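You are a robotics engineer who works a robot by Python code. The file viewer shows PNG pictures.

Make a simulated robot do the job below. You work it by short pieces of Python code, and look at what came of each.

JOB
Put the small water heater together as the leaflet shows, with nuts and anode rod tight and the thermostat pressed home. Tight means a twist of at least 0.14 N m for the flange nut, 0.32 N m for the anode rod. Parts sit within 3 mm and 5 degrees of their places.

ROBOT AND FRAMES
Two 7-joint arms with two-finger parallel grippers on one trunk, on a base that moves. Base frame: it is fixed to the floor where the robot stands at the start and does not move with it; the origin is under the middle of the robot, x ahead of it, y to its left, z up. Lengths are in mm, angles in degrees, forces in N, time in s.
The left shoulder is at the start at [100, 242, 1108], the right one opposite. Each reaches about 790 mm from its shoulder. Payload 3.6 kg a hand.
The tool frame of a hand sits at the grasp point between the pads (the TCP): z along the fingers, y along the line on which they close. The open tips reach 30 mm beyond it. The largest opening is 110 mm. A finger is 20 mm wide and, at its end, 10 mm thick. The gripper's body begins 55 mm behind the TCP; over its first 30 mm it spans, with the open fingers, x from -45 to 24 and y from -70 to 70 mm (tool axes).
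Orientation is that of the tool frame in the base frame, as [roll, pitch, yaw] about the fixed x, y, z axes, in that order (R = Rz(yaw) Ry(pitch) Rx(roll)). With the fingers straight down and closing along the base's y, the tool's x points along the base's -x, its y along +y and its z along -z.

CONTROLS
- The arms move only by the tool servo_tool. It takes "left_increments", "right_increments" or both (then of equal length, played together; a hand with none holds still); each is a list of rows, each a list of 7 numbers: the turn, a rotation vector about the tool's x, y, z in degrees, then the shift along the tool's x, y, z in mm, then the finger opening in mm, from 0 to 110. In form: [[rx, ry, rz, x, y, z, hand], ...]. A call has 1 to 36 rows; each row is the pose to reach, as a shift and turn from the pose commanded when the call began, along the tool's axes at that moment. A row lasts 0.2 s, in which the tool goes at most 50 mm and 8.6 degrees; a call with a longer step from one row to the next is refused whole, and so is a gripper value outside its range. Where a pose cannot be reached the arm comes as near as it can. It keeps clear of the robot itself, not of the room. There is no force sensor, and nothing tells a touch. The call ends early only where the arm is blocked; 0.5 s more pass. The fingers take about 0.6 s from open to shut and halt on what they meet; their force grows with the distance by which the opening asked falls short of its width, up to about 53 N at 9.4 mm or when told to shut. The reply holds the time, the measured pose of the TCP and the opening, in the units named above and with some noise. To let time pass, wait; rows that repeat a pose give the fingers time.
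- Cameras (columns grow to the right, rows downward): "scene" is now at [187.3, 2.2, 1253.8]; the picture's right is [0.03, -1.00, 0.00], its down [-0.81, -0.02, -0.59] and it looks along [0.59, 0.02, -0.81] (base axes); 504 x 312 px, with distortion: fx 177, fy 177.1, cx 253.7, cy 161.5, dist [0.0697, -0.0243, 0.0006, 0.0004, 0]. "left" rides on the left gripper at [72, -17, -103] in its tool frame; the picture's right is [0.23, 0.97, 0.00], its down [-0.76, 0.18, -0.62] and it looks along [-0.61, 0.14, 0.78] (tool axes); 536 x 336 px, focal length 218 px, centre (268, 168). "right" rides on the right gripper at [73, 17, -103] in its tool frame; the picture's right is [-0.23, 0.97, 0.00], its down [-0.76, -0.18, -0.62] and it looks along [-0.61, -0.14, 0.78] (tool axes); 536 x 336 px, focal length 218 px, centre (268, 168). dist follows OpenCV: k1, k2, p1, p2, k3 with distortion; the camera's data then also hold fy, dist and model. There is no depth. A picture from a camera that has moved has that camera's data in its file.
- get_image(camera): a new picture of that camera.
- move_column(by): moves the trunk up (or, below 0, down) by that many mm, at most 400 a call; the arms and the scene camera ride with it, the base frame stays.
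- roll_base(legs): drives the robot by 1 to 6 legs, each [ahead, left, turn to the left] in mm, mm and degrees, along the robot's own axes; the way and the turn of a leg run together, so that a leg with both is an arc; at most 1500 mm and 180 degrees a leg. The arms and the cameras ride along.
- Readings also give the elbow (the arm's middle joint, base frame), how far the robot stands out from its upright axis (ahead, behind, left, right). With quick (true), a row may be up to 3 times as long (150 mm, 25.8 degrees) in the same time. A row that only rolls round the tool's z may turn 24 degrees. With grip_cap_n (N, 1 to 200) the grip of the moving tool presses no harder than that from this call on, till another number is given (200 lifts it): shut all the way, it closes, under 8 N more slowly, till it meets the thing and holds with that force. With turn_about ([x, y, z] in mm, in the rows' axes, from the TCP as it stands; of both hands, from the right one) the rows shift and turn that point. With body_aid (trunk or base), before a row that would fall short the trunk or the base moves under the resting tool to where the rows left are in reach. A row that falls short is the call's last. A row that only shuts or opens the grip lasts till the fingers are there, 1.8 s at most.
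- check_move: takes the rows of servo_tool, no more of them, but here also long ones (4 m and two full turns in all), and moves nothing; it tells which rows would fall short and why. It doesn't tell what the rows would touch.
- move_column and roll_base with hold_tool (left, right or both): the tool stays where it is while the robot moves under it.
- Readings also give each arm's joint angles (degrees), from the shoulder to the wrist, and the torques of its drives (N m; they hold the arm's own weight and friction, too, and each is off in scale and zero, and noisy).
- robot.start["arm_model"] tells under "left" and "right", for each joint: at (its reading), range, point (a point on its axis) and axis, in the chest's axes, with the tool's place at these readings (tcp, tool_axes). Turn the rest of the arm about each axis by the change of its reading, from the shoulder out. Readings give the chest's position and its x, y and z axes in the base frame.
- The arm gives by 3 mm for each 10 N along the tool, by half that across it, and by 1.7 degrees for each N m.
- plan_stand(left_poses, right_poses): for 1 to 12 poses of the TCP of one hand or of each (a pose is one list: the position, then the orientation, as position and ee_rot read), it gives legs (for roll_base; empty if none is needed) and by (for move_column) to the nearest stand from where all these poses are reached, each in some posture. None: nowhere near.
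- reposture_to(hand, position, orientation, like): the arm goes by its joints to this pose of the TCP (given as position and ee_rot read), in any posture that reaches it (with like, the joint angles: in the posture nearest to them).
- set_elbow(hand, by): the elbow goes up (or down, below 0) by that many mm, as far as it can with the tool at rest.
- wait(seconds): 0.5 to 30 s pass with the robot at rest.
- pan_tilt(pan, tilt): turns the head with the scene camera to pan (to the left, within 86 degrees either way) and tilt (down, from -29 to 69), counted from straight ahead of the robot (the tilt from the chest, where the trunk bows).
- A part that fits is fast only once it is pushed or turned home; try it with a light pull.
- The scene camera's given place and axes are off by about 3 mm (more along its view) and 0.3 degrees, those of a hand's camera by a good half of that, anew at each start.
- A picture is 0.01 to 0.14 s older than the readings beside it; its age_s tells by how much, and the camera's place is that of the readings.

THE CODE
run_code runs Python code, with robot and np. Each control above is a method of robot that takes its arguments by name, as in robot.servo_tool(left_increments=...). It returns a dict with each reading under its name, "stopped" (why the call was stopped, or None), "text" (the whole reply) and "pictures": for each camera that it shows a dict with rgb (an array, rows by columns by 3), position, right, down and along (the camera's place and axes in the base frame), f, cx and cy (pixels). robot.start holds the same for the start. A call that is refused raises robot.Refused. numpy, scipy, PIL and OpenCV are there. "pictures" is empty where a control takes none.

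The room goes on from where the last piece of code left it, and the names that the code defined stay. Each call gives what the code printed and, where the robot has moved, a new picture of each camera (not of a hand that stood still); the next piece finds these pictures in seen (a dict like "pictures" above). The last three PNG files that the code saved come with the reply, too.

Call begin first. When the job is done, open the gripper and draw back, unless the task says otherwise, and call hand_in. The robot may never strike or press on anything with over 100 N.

Request:
begin()

```text
The code runs in /workdir/runs/start0.
time_s: 0.0
left_position: [515.2, 221.6, 1134.1]
left_ee_rot: [-179.9, 0.0, -180.0]
left_finger_gap: 110.0
left_joint angles: [136.3, 39.7, -98.7, 89.5, 162.2, -129.3, 97.3]
left_joint torques: [10.83, -2.02, 7.4, -1.85, 0.06, -0.11, -0.05]
left_elbow: [320.7, 416.9, 1248.2]
right_position: [328.0, -118.0, 1227.3]
right_ee_rot: [180.0, -0.1, -180.0]
right_finger_gap: 109.9
right_joint angles: [146.3, 32.1, -77.3, 107.1, -95.2, 139.7, -145.8]
right_joint torques: [9.92, -0.42, 3.97, -3.75, -0.03, -0.01, 0.09]
right_elbow: [298.2, -382.3, 1304.4]
trunk travel left (down, up): [-225.0, 538.0]
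robot x, y, heading: [-0.8, -3.7, 0.2]
stands out: [569.0, 274.0, 489.0, 448.0]
chest position: [81.7, -0.2, 1111.4]
chest axes: [[0.9747, 0.0, -0.2234], [0.0, 1.0, 0.0], [0.2234, 0.0, 0.9747]]
head pan, tilt: [1.7, 53.9]
at 0 s; pictures: scene, right, left
```

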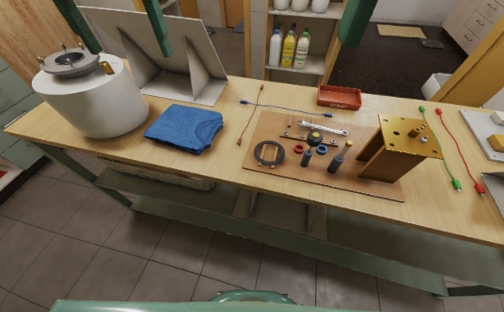

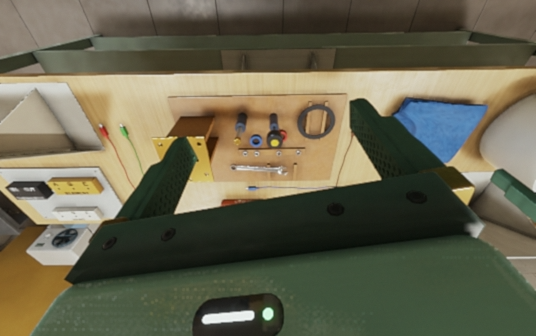

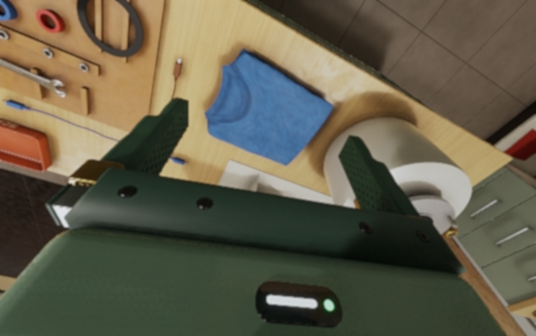

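```python
import cv2, json
from PIL import Image
print(robot.start.keys())
print(robot.start['text'])
print(robot.start['arm_model'])
for k,p in robot.start['pictures'].items():
    print(k,{a:b for a,b in p.items() if a!='rgb'})
def up(p,name,s=3,box=None):
    im=p['rgb'] if isinstance(p,dict) else p
    if box: im=im[box[1]:box[3],box[0]:box[2]]
    Image.fromarray(cv2.resize(im,None,fx=s,fy=s,interpolation=cv2.INTER_CUBIC)).save(name)
for k,p in robot.start['pictures'].items(): up(p,k+'.png')
```

```text
dict_keys(['stopped', 'text', 'time_s', 'left_position', 'left_ee_rot', 'left_finger_gap', 'left_joint angles', 'left_joint torques', 'left_elbow', 'right_position', 'right_ee_rot', 'right_finger_gap', 'right_joint angles', 'right_joint torques', 'right_elbow', 'trunk travel left (down, up)', 'robot x, y, heading', 'stands out', 'chest position', 'chest axes', 'head pan, tilt', 'pictures', 'arm_model'])
time_s: 0.0
left_position: [515.2, 221.6, 1134.1]
left_ee_rot: [-179.9, 0.0, -180.0]
left_finger_gap: 110.0
left_joint angles: [136.3, 39.7, -98.7, 89.5, 162.2, -129.3, 97.3]
left_joint torques: [10.83, -2.02, 7.4, -1.85, 0.06, -0.11, -0.05]
left_elbow: [320.7, 416.9, 1248.2]
right_position: [328.0, -118.0, 1227.3]
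right_ee_rot: [180.0, -0.1, -180.0]
right_finger_gap: 109.9
right_joint angles: [146.3, 32.1, -77.3, 107.1, -95.2, 139.7, -145.8]
right_joint torques: [9.92, -0.42, 3.97, -3.75, -0.03, -0.01, 0.09]
right_elbow: [298.2, -382.3, 1304.4]
trunk travel left (down, up): [-225.0, 538.0]
robot x, y, heading: [-0.8, -3.7, 0.2]
stands out: [569.0, 274.0, 489.0, 448.0]
chest position: [81.7, -0.2, 1111.4]
chest axes: [[0.9747, 0.0, -0.2234], [0.0, 1.0, 0.0], [0.2234, 0.0, 0.9747]]
head pan, tilt: [1.7, 53.9]
{'left': {'at': [136.35, 39.72, -98.75, 89.46, 162.25, -129.34, 97.35], 'range': [[-66.0, 170.0], [-23.0, 147.0], [-147.0, 147.0], [2.0, 144.0], [-164.0, 164.0], [-164.0, 164.0], [-172.0, 172.0]], 'point': [[19.3, 173.6, 0.2], [19.3, 241.7, 0.2], [69.0, 301.5, 52.3], [200.8, 418.9, 184.2], [266.8, 368.2, 233.3], [374.7, 220.5, 303.3], [387.0, 220.5, 249.7]], 'axis': [[0.0, -1.0, 0.0], [-0.724, 0.0, 0.6898], [-0.5306, -0.639, -0.5569], [0.6485, 0.117, -0.7522], [-0.5507, 0.7542, -0.3575], [-0.949, 0.1101, 0.2953], [-0.2237, 0.0001, 0.9747]], 'slides': [False, False, False, False, False, False, False], 'tcp': [417.2, 220.5, 118.1], 'tool_axes': [[-0.9747, -0.0008, -0.2237], [-0.0007, 1.0, -0.0003], [0.2237, -0.0001, -0.9747]]}, 'right': {'at': [146.3, 32.05, -77.28, 107.11, -95.22, 139.66, -145.77], 'range': [[-66.0, 170.0], [-23.0, 147.0], [-147.0, 147.0], [2.0, 144.0], [-164.0, 164.0], [-164.0, 164.0], [-172.0, 172.0]], 'point': [[19.3, -173.7, 0.1], [19.3, -241.8, 0.1], [63.3, -291.4, 66.2], [168.9, -383.2, 236.4], [179.3, -303.7, 290.3], [171.6, -118.4, 353.2], [183.9, -118.4, 299.6]], 'axis': [[0.0, -1.0, 0.0], [0.8323, 0.0, -0.5543], [0.4698, -0.5307, 0.7054], [-0.8766, -0.1866, 0.4435], [-0.0391, 0.9463, 0.321], [-0.364, 0.7157, -0.596], [0.2228, 0.0003, -0.9749]], 'slides':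 [False, False, False, False, False, False, False], 'tcp': [214.0, -118.4, 168.0], 'tool_axes': [[-0.9749, -0.0006, -0.2228], [-0.0007, 1.0, 0.0001], [0.2228, 0.0003, -0.9749]]}}
scene {'position': array([ 187.3,    2.2, 1253.8]), 'right': array([ 0.0293, -0.9996,  0.    ]), 'down': array([-0.8085, -0.0237, -0.588 ]), 'along': array([ 0.5878,  0.0172, -0.8088]), 'f': 177.0, 'cx': 253.7, 'cy': 161.5, 'fy': 177.1, 'dist': array([ 0.0697, -0.0243,  0.0006,  0.0004,  0.    ]), 'model': 'radial', 'age_s': 0.039}
right {'position': array([ 255.6, -101. , 1329.5]), 'right': array([ 2.262e-01,  9.741e-01, -7.000e-04]), 'down': array([ 0.7623, -0.1765,  0.6227]), 'along': array([ 0.6065, -0.1414, -0.7824]), 'f': 217.6, 'cx': 268.0, 'cy': 168.0, 'age_s': 0.041}
left {'position': array([ 442.3,  203.8, 1237.3]), 'right': array([-2.279e-01,  9.737e-01,  9.000e-04]), 'down': array([0.7615, 0.1776, 0.6233]), 'along': array([ 0.6067,  0.1427, -0.782 ]), 'f': 217.6, 'cx': 268.0, 'cy': 168.0, 'age_s': 0.029}
at 0 s; pictures: scene.png, right.png, left.png
```

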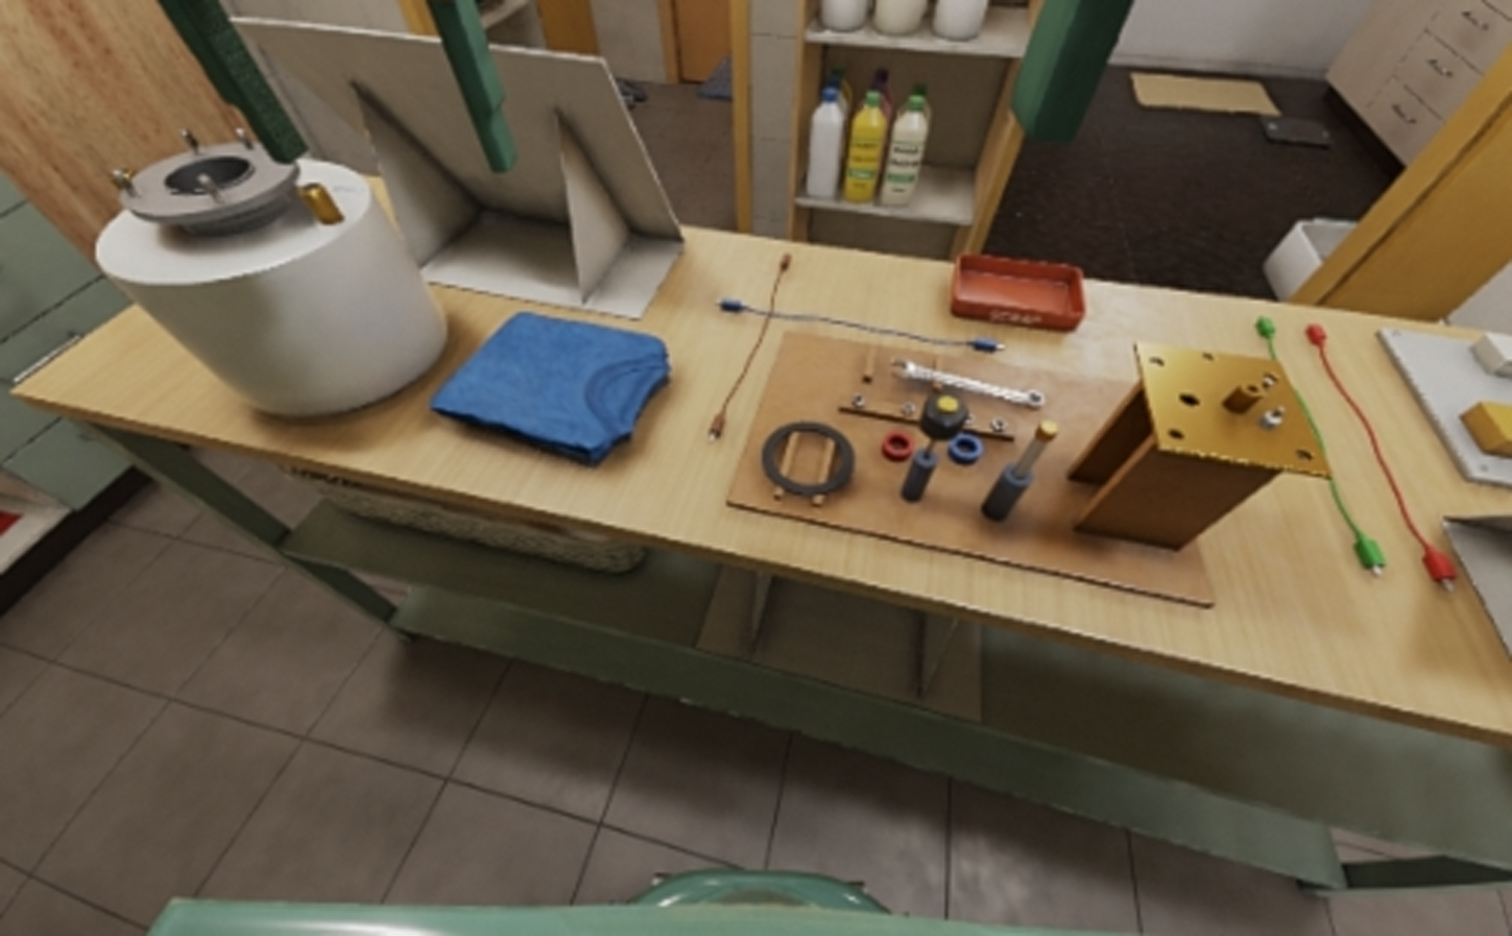

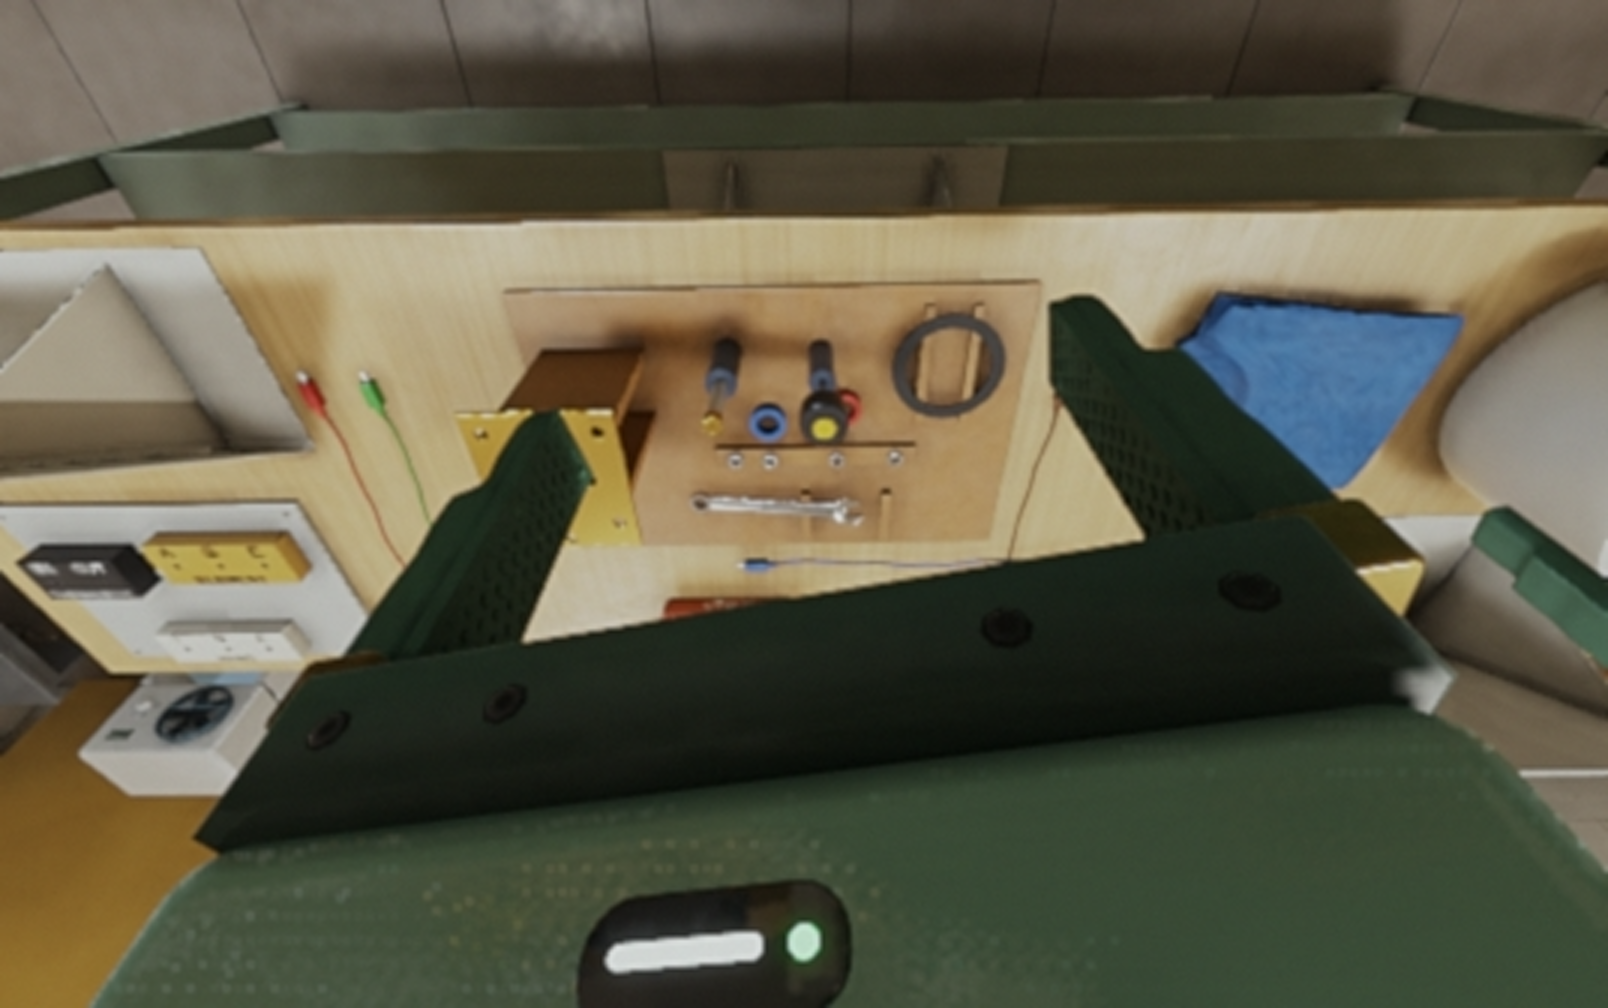

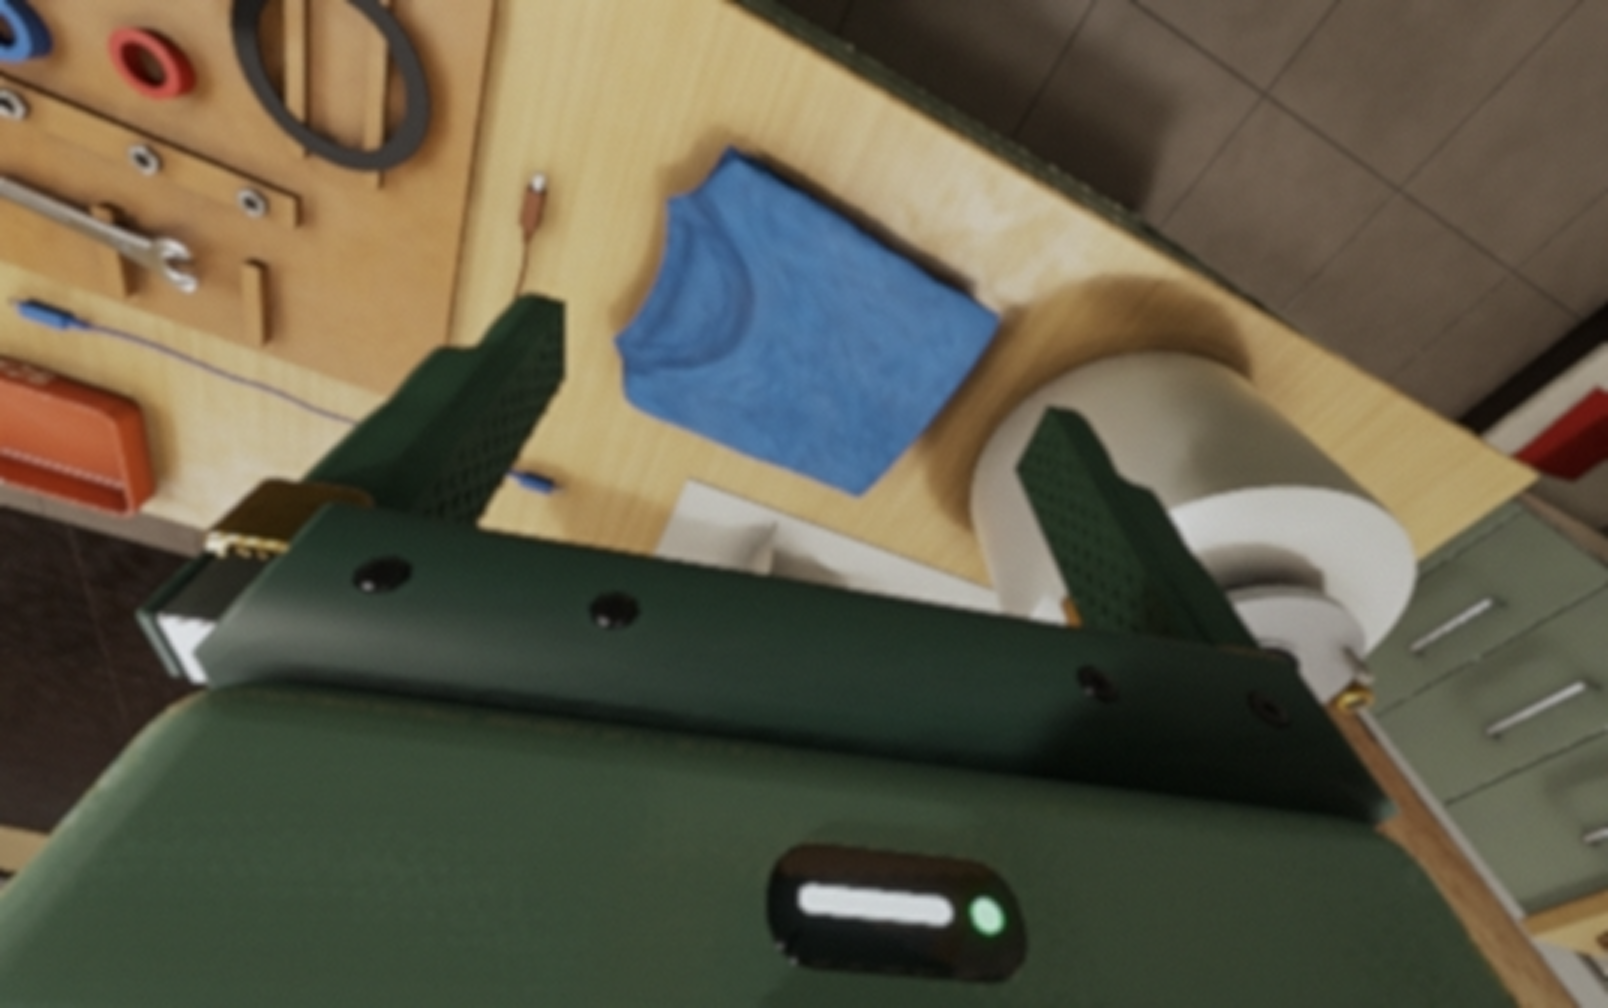

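```python
ims=[]
views={}
for pan,tilt in [(-50,40),(50,35),(0,10)]:
    r=robot.pan_tilt(pan=pan,tilt=tilt)
    p=robot.get_image(camera='scene')['pictures']['scene']
    views[(pan,tilt)]=p
    up(p,f's_{pan}_{tilt}.png')
print(r['text'])
```

```text
time_s: 5.3
left_position: [515.4, 221.8, 1134.0]
left_ee_rot: [-179.9, 0.0, -180.0]
left_finger_gap: 110.0
left_joint angles: [136.3, 39.7, -98.8, 89.4, 162.2, -129.4, 97.3]
left_joint torques: [10.81, -1.71, 7.31, -1.86, 0.03, -0.13, -0.03]
left_elbow: [320.7, 416.9, 1248.2]
right_position: [327.7, -117.9, 1226.8]
right_ee_rot: [180.0, -0.1, -180.0]
right_finger_gap: 109.9
right_joint angles: [146.2, 32.1, -77.2, 107.2, -95.2, 139.6, -145.6]
right_joint torques: [9.95, -0.44, 4.04, -3.94, -0.02, 0.01, 0.09]
right_elbow: [300.1, -384.2, 1305.3]
trunk travel left (down, up): [-225.0, 538.0]
robot x, y, heading: [-0.8, -3.7, 0.2]
stands out: [569.0, 274.0, 489.0, 449.0]
chest position: [81.7, -0.2, 1111.4]
chest axes: [[0.9747, 0.0, -0.2234], [0.0, 1.0, 0.0], [0.2234, 0.0, 0.9747]]
head pan, tilt: [0.0, 10.1]
at 5 s; pictures: scene, s_-50_40.png, s_50_35.png, s_0_10.png
```

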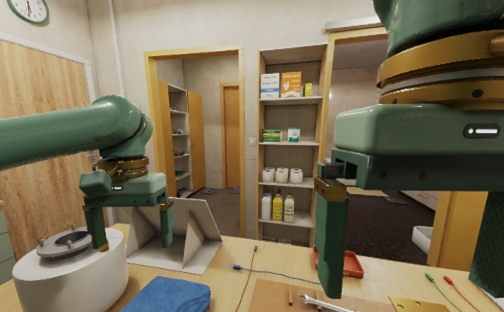

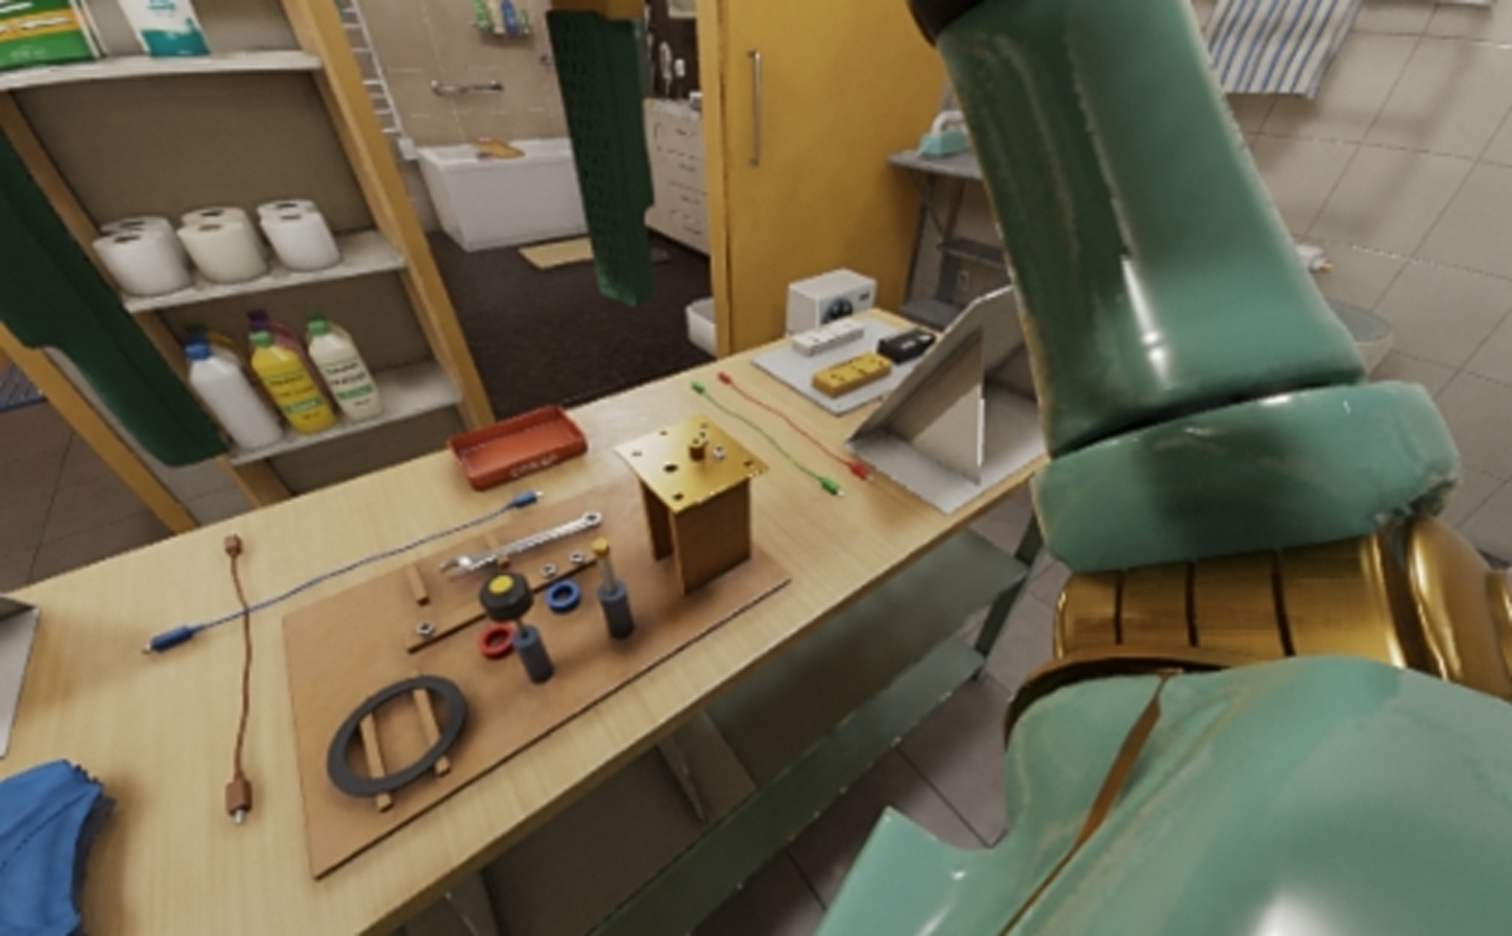

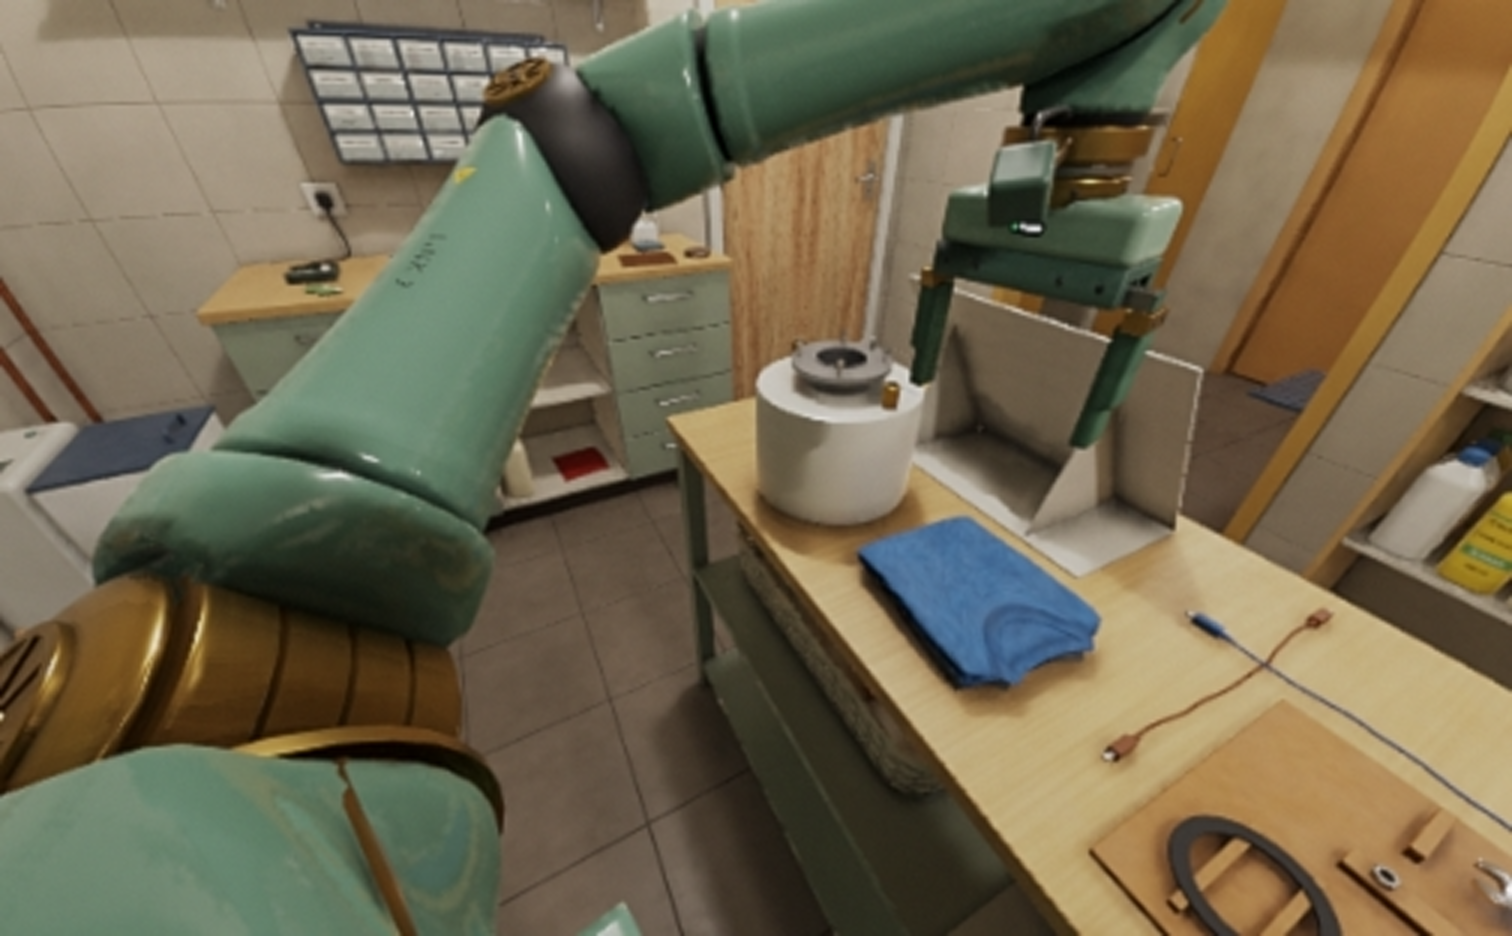

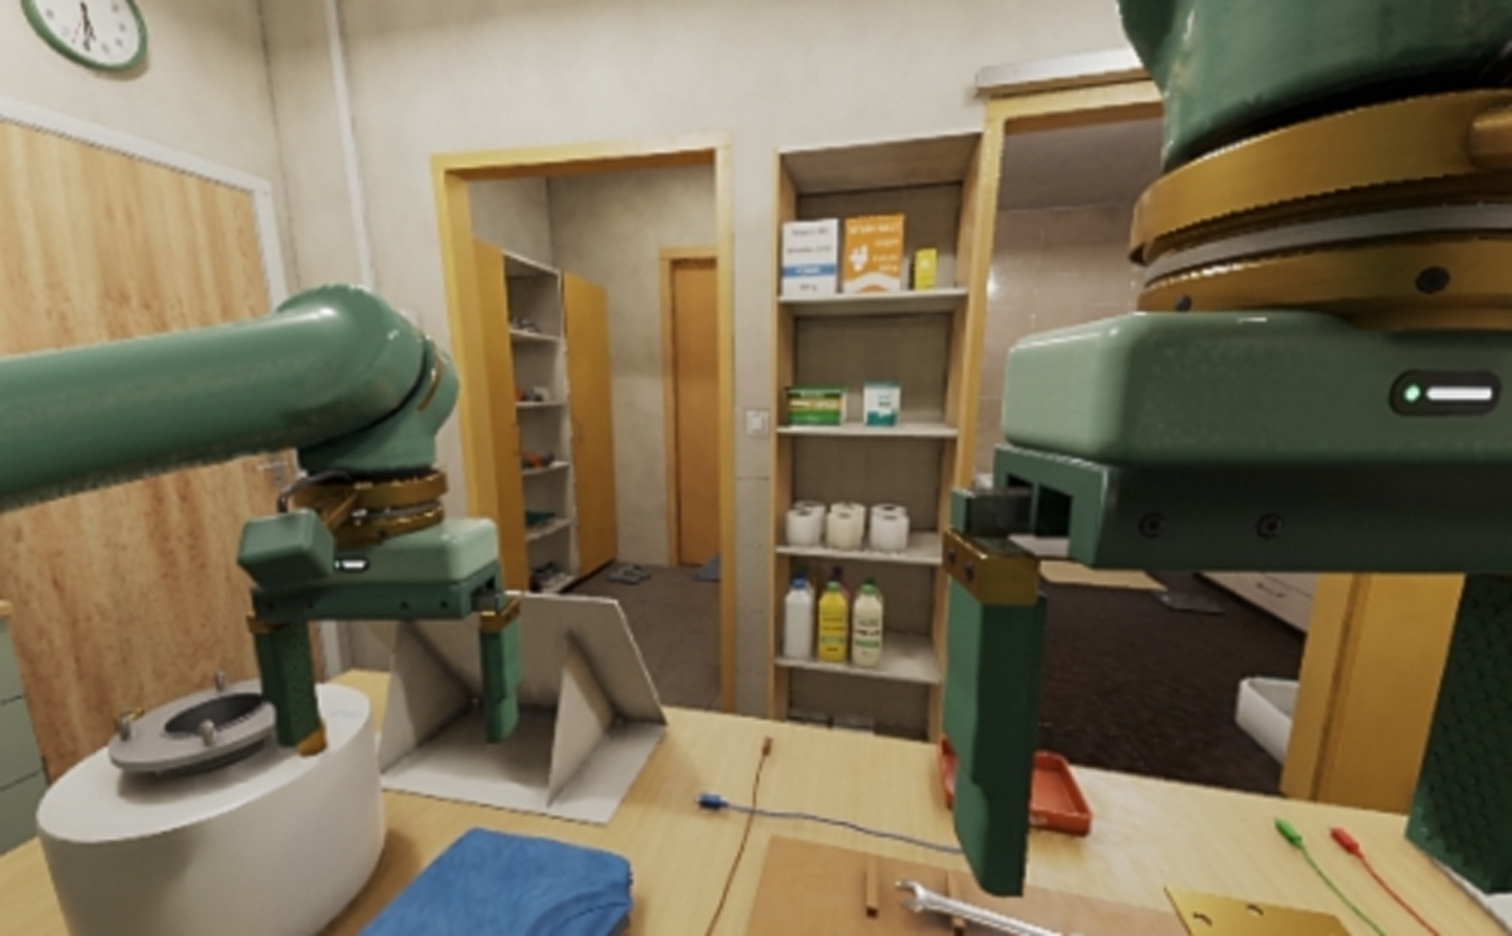

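```python
from scipy.spatial.transform import Rotation as Rot
np.set_printoptions(precision=1,suppress=True,linewidth=160)
def ray(p,u,v):
    if 'dist' in p and p.get('dist') is not None:
        K=np.array([[p['f'],0,p['cx']],[0,p.get('fy',p['f']),p['cy']],[0,0,1.]])
        x,y=cv2.undistortPointsIter(np.array([[[u,v]]],float),K,np.array(p['dist'],float),None,None,(cv2.TERM_CRITERIA_COUNT|cv2.TERM_CRITERIA_EPS,100,1e-9))[0,0]
    else:
        x,y=(u-p['cx'])/p['f'],(v-p['cy'])/p['f']
    d=np.array(p['right'])*x+np.array(p['down'])*y+np.array(p['along'])
    return np.array(p['position'],float),d/np.linalg.norm(d)
def proj(p,P):
    P=np.atleast_2d(np.array(P,float))-np.array(p['position'])
    x=P@np.array(p['right']);y=P@np.array(p['down']);z=P@np.array(p['along'])
    x=x/z;y=y/z
    if 'dist' in p and p.get('dist') is not None:
        k1,k2,p1,p2,k3=p['dist'];r2=x*x+y*y;k=1+k1*r2+k2*r2**2+k3*r2**3
        x,y=x*k+2*p1*x*y+p2*(r2+2*x*x),y*k+p1*(r2+2*y*y)+2*p2*x*y
    return np.stack([p['cx']+p['f']*x,p['cy']+p.get('fy',p['f'])*y],-1).squeeze()
def onz(p,u,v,z):
    o,d=ray(p,u,v);return o+d*(z-o[2])/d[2]
def tri(obs):
    A=np.zeros((3,3));b=np.zeros(3)
    for p,u,v in obs:
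        o,d=ray(p,u,v);M=np.eye(3)-np.outer(d,d);A+=M;b+=M@o
    X=np.linalg.solve(A,b)
    return X,[np.round(proj(p,X)-[u,v],1).tolist() for p,u,v in obs]
def U(u,v,s=3,o=(0,0)): return ((u+.5)/s-.5+o[0],(v+.5)/s-.5+o[1])
S0=robot.start['pictures']['scene'];R0=robot.start['pictures']['right'];L0=robot.start['pictures']['left']
print('red ring',tri([(S0,*U(897,445)),(L0,*U(152,62))]))
print('nut1',tri([(S0,*U(859,401)),(L0,*U(251,202)),(R0,*U(896,457))]))
print('board corner',tri([(S0,*U(727,503)),(R0,*U(1040,282))]))
print('table corner',tri([(S0,*U(12,392)),(L0,*U(1537,482))]))
print('plate',tri([(S0,*U(1176,433)),(R0,*U(597,432))]))
```

```text
red ring (array([ 553.7, -126.7,  823.3]), [[-0.7, 0.8], [-2.1, 1.0]])
nut1 (array([615.9, -94.6, 822.5]), [[0.1, 1.3], [-1.1, 0.2], [0.9, 1.1]])
board corner (array([479.7,  42.2, 815.3]), [[1.1, 1.1], [1.7, 1.0]])
table corner (array([613.9, 856.1, 812. ]), [[0.5, 0.1], [0.7, 0.1]])
plate (array([ 453. , -286.5,  960. ]), [[1.4, 1.0], [1.4, 0.9]])
at 5 s; pictures: none, as the robot has not moved
```

```python
def ortho(p,z,x0,x1,y0,y1,res):
    # image: up = +x, left = +y
    xs=np.arange(x1,x0,-res);ys=np.arange(y1,y0,-res)
    X,Y=np.meshgrid(xs,ys,indexing='ij')
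    P=np.stack([X.ravel(),Y.ravel(),np.full(X.size,z)],-1)
    uv=proj(p,P).reshape(*X.shape,2).astype(np.float32)
    dep=((P-p['position'])@p['along']).reshape(X.shape)
    d=(P-p['position']);d/=np.linalg.norm(d,axis=1)[:,None]
    bad=(d@p['along']).reshape(X.shape)<0.45
    im=cv2.remap(p['rgb'],uv[...,0],uv[...,1],cv2.INTER_CUBIC)
    im[bad]=0
    return im
def grid(im,x1,y1,res,step):
    im=im.copy();H,W=im.shape[:2]
    for x in np.arange(np.floor(x1/step)*step,x1-H*res,-step):
        r=int(round((x1-x)/res));cv2.line(im,(0,r),(12,r),(255,0,0),1);cv2.putText(im,str(int(x)),(14,r+4),0,0.4,(255,255,0),1)
    for y in np.arange(np.floor(y1/step)*step,y1-W*res,-step):
        c=int(round((y1-y)/res));cv2.line(im,(c,0),(c,12),(255,0,0),1);cv2.putText(im,str(int(y)),(c-12,24),0,0.4,(255,255,0),1)
    return im
im=ortho(S0,812,100,1200,-1200,1100,1.5)
Image.fromarray(grid(im,1200,1100,1.5,100)).save('o.png')
v=views[(0,10)]
print('table far', onz(v,*U(700,710),812), onz(v,*U(1280,800),812), onz(v,*U(345,672),812))
print('table near', onz(S0,*U(12,392),812),onz(S0,*U(756,570),812),onz(S0,*U(1500,735),812))
print('door floor',onz(S0,*U(742,232),0))
v=views[(50,35)]
print('cabinet floor',onz(v,*U(490,522),0),onz(v,*U(680,482),0), 'leg',onz(v,*U(703,685),0))
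v=views[(-50,40)]
print('right table',onz(v,*U(870,308),812),onz(v,*U(1040,470),812), 'leg',onz(v,*U(980,678),0), 'door', onz(v,*U(720,358),0), onz(v,*U(930,320),0))
```

```text
table far [997.4  99.6 812. ] [ 823.4 -647.3  812. ] [1132.2  757.1  812. ]
table near [614.3 858.4 812. ] [412.2  14.4 812. ] [ 296.1 -542.6  812. ]
door floor [2467.2  157.2    0. ]
cabinet floor [ 407.1 1941.2    0. ] [1096.2 1706.2    0. ] leg [615.3 845.4   0. ]
right table [  733.8 -1106.8   812. ] [ 251.9 -757.8  812. ] leg [ 221.8 -998.9    0. ] door [ 1977.4 -1874.2     0. ] [ 1364.4 -3004.2     0. ]
at 5 s; pictures: o.png
```

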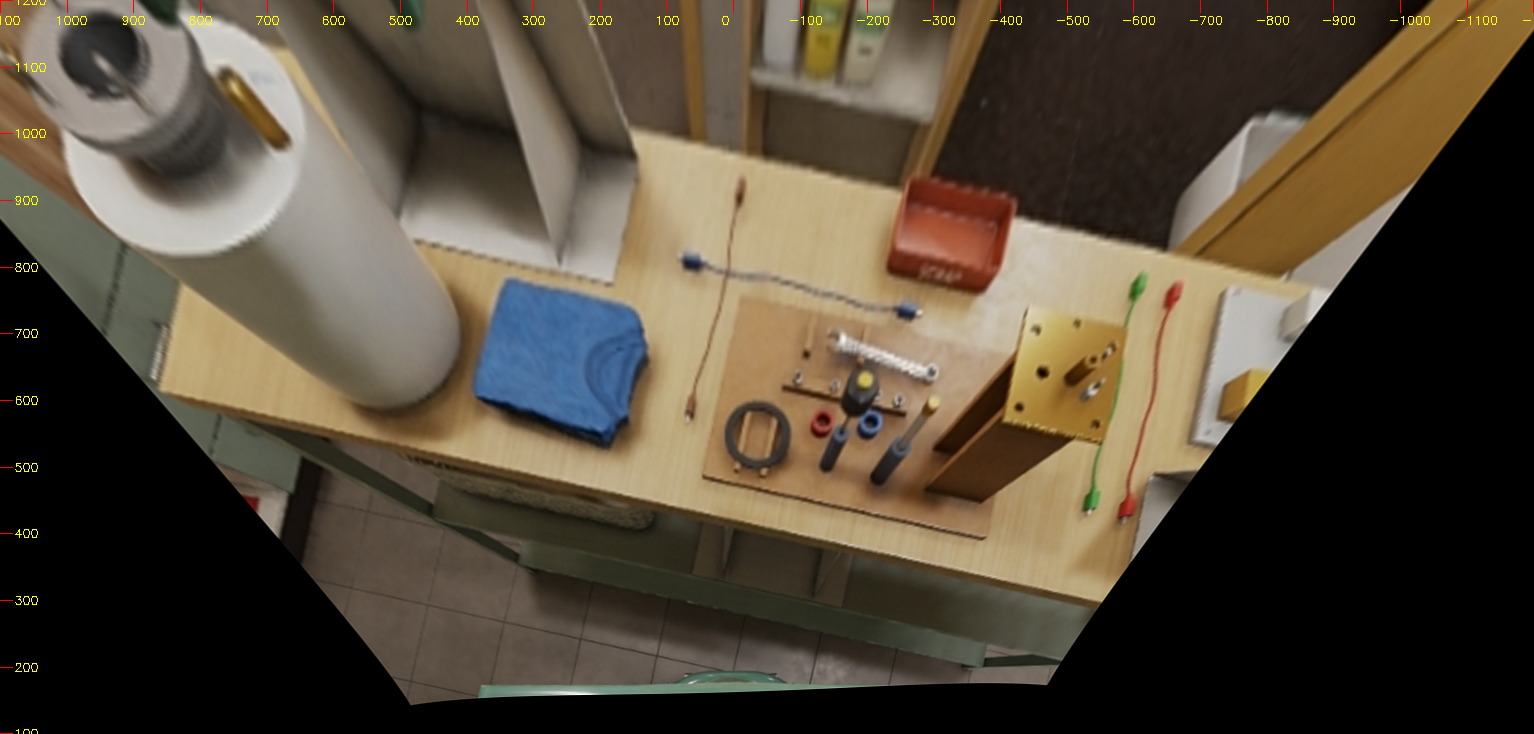

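```python
import time
for pan,tilt in [(-86,50),(86,50)]:
    r=robot.pan_tilt(pan=pan,tilt=tilt)
    p=robot.get_image(camera='scene')['pictures']['scene']
    views[(pan,tilt)]=p
    up(p,f's_{pan}_{tilt}.png',2)
```

```text
at 10 s; pictures: scene, s_-86_50.png, s_86_50.png
```

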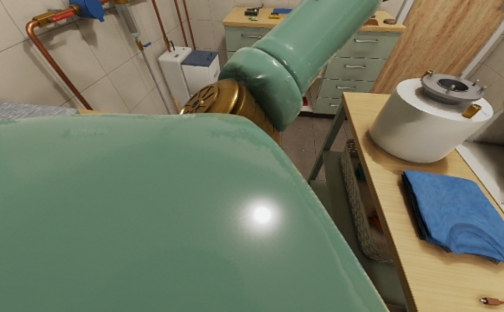

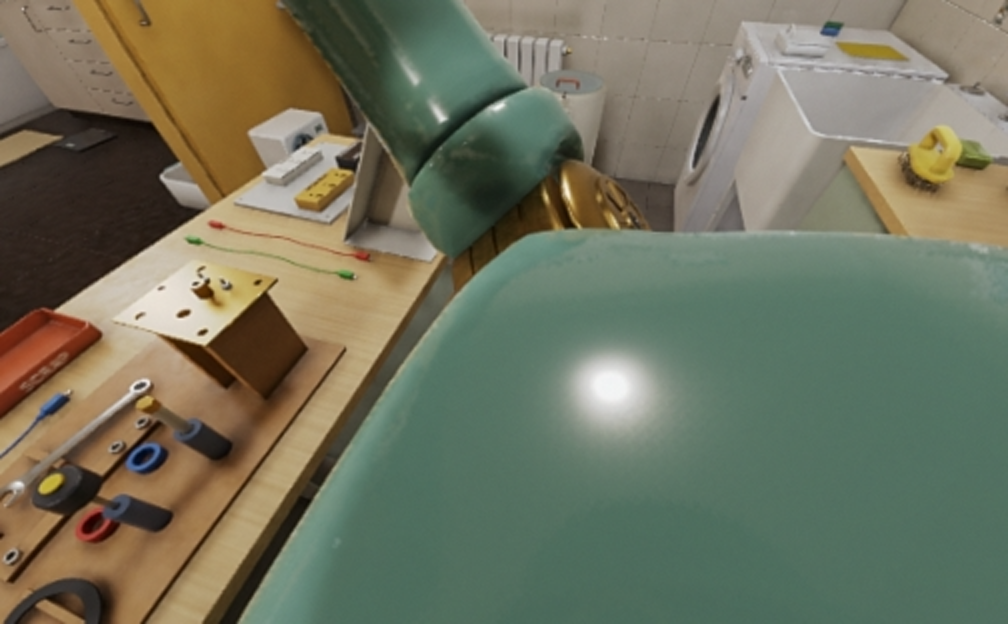

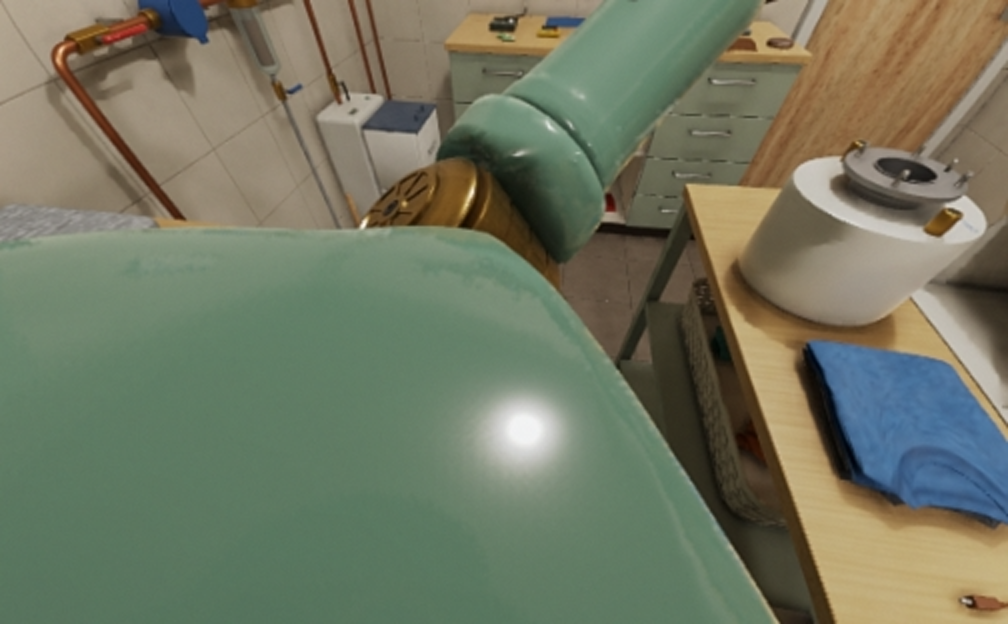

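```python
TH=np.radians(-12.8)
Rt=np.array([[np.cos(TH),np.sin(TH),0],[-np.sin(TH),np.cos(TH),0],[0,0,1]])
def T(P): return Rt@np.array(P,float)
def Ti(P): return Rt.T@np.array(P,float)
v=views[(-86,50)]
print('counter behind',T(onz(v,*U(848,148,2),900)),T(onz(v,*U(893,232,2),900)))
print('washer',T(onz(v,*U(675,190,2),0)),T(onz(v,*U(745,22,2),850)),T(onz(v,*U(762,65,2),850)),'sink',T(onz(v,*U(776,72,2),870)),T(onz(v,*U(815,135,2),870)))
print('wall floor',T(onz(v,*U(620,178,2),0)),T(onz(v,*U(670,185,2),0)))
print('table right',T(onz(v,*U(330,133,2),812)))
v=views[(86,50)]
print('cab',T(onz(v,*U(600,230,2),0)),T(onz(v,*U(680,238,2),0)),'top',T(onz(v,*U(445,48,2),900)),T(onz(v,*U(810,58,2),900)))
print('table left',T(onz(v,*U(686,186,2),812)))
v=views[(50,35)]
print('top',T(onz(v,*U(200,315),900)),T(onz(v,*U(730,263),900)))
v=views[(-50,40)]
print('door',T(onz(v,*U(720,358),0)),'AC',T(onz(v,*U(790,335),0)),'rack',T(onz(v,*U(905,310),0)))
print('shelf',T(onz(S0,*U(742,232),0)))
```

```text
counter behind [ -325.3 -1012.7   900. ] [-312.5 -701.6  900. ]
washer [ -280.9 -2493.2     0. ] [ -284.5 -2441.9   850. ] [ -278.2 -1784.9   850. ] sink [ -291.1 -1633.    870. ] [ -308.6 -1150.3   870. ]
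wall floor [   80.4 -2557.6     0. ] [ -248.5 -2550.4     0. ]
table right [ 940.7 -946.2  812. ]
cab [ 366.3 1936.3    0. ] [ 810.1 1919.3    0. ] top [-353.  1603.4  900. ] [ 828.5 1621.2  900. ]
table left [393.7 953.5 812. ]
top [-370.7 1693.4  900. ] [ 848.5 1664.6  900. ]
door [ 2343.5 -1389.6     0. ] AC [ 2339.2 -1856.3     0. ] rack [ 2185.1 -2627.1     0. ]
shelf [2371.1  699.9    0. ]
at 10 s; pictures: none, as the robot has not moved
```

```python
st=dict(robot.start)
def upd(r):
    global st
    for k,v_ in r.items():
        if k not in('pictures',): st[k]=v_
    if r.get('stopped'): print('STOPPED:',r['stopped'])
    return r
def RM(e): return Rot.from_euler('xyz',e,degrees=True).as_matrix()
def EU(R): return Rot.from_matrix(R).as_euler('xyz',degrees=True)
def pose(h): return np.array(st[h+'_position'],float),RM(st[h+'_ee_rot'])
GAP={'left':110,'right':110}
def rows_to(h,P,R=None,gap=None,v=40,w=7,frm=None):
    p0,R0_=frm if frm is not None else pose(h)
    if R is None: R=R0_
    if P is None: P=p0
    d=R0_.T@(np.array(P,float)-p0); rv=Rot.from_matrix(R0_.T@R).as_rotvec(degrees=True)
    n=max(1,int(np.ceil(max(np.linalg.norm(d)/v,np.linalg.norm(rv)/w))))
    g=GAP[h] if gap is None else gap
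    return [list(rv*i/n)+list(d*i/n)+[g] for i in range(1,n+1)]
def servo(h,rows,**k):
    rows=[[float(x) for x in r] for r in rows]
    GAP[h]=rows[-1][6]
    return upd(robot.servo_tool(**{h+'_increments':rows},**k))
def check(h,P,R=None):
    rows=rows_to(h,P,R,v=60,w=10)
    if len(rows)>36: rows=rows[::2]
    r=robot.check_move(**{h+'_increments':[[float(x) for x in r] for r in rows]});return r['text']
def move(h,P,R=None,gap=None,v=40,w=7,**k):
    while True:
        rows=rows_to(h,P,R,gap,v,w)
        r=servo(h,rows[:36],**k)
        if len(rows)<=36 or r.get('stopped'): return r
def snap(c): 
    r=robot.get_image(camera=c);upd(r);return r['pictures'][c]
def show(h=None):
    for hh in ([h] if h else ['left','right']):
        print(hh,st[hh+'_position'],st[hh+'_ee_rot'],'gap',st[hh+'_finger_gap'],'q',st[hh+'_joint angles'],'elb',st[hh+'_elbow'])
    print('base',st['robot x, y, heading'],'out',st['stands out'],'chest',st['chest position'],'trav',st['trunk travel left (down, up)'],'t',st['time_s'])
upd(robot.pan_tilt(pan=0,tilt=60))
r=upd(robot.move_column(by=150));print(r['text'])
```

```text
time_s: 14.8
left_position: [516.1, 221.2, 1280.6]
left_ee_rot: [-179.9, 0.1, -180.0]
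left_finger_gap: 110.0
left_joint angles: [131.4, 32.4, -109.6, 76.1, 160.8, -121.8, 82.6]
left_joint torques: [12.1, -1.79, 6.75, -2.26, 0.09, -0.19, -0.02]
left_elbow: [278.4, 387.7, 1418.4]
right_position: [329.0, -118.1, 1376.1]
right_ee_rot: [-180.0, 0.1, -179.9]
right_finger_gap: 109.9
right_joint angles: [142.4, 30.9, -88.9, 100.0, -94.3, 134.4, -153.7]
right_joint torques: [11.59, -0.83, 4.54, -4.11, 0.01, 0.11, 0.07]
right_elbow: [243.3, -377.6, 1465.5]
trunk travel left (down, up): [-375.0, 388.0]
robot x, y, heading: [-0.8, -3.7, 0.2]
stands out: [566.0, 274.0, 461.0, 438.0]
chest position: [34.0, 0.4, 1260.5]
chest axes: [[0.9959, 0.0, -0.0903], [0.0, 1.0, -0.0001], [0.0903, 0.0001, 0.9959]]
head pan, tilt: [0.0, 60.0]
at 15 s; pictures: scene, right, left
```

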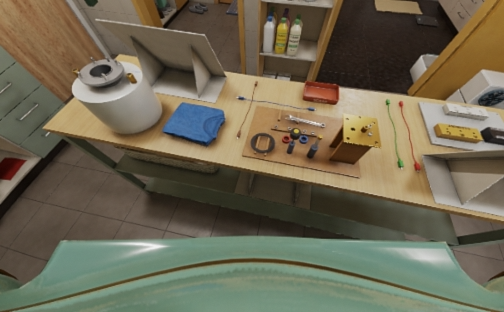

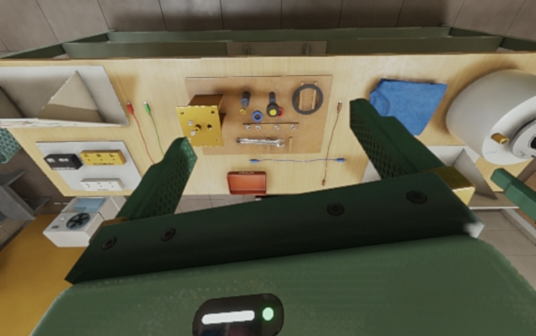

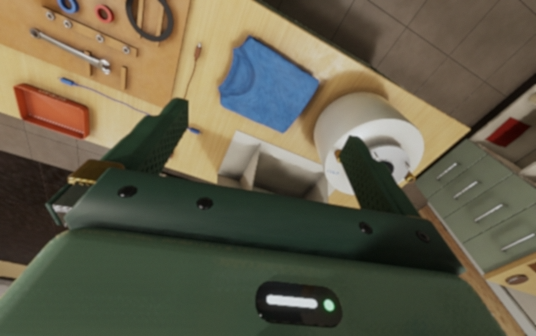

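```python
def RD(yaw=0,tilt=0):
    # fingers down; yaw about z (0 = camera on robot side, closing along y); tilt>0 tips fingers toward tool -x (forward)
    return Rot.from_euler('z',yaw,degrees=True).as_matrix()@Rot.from_euler('y',-tilt,degrees=True).as_matrix()@np.diag([-1.,1,-1])
print(RD(0,-40))
print(check('left',[420,330,1280],RD(0,-40)))
move('left',[420,330,1280],RD(0,-40));show('left')
p=snap('left');up(p,'a.png',2)
```

```text
[[-0.8  0.  -0.6]
 [ 0.   1.   0. ]
 [ 0.6  0.  -0.8]]
left hand would fall short: row 1, 2, 3, 4, 5 (row 1: joint 5 at its end (1 is at the shoulder); short by 18.0 mm and 5.0 degrees; another posture of the arm reaches the last pose; with body_aid the robot looks for a place from which the rows are in reach)
left [508.6, 230.1, 1283.7] [-180.0, -2.4, -180.0] gap 110.0 q [125.1, 34.3, -98.6, 75.2, 163.8, -134.9, 92.5] elb [291.0, 392.4, 1390.4]
base [-0.8, -3.7, 0.2] out [568.0, 274.0, 464.0, 438.0] chest [33.7, 0.0, 1259.5] trav [-375.0, 388.0] t 15.6
at 16 s; pictures: scene, left, a.png
```

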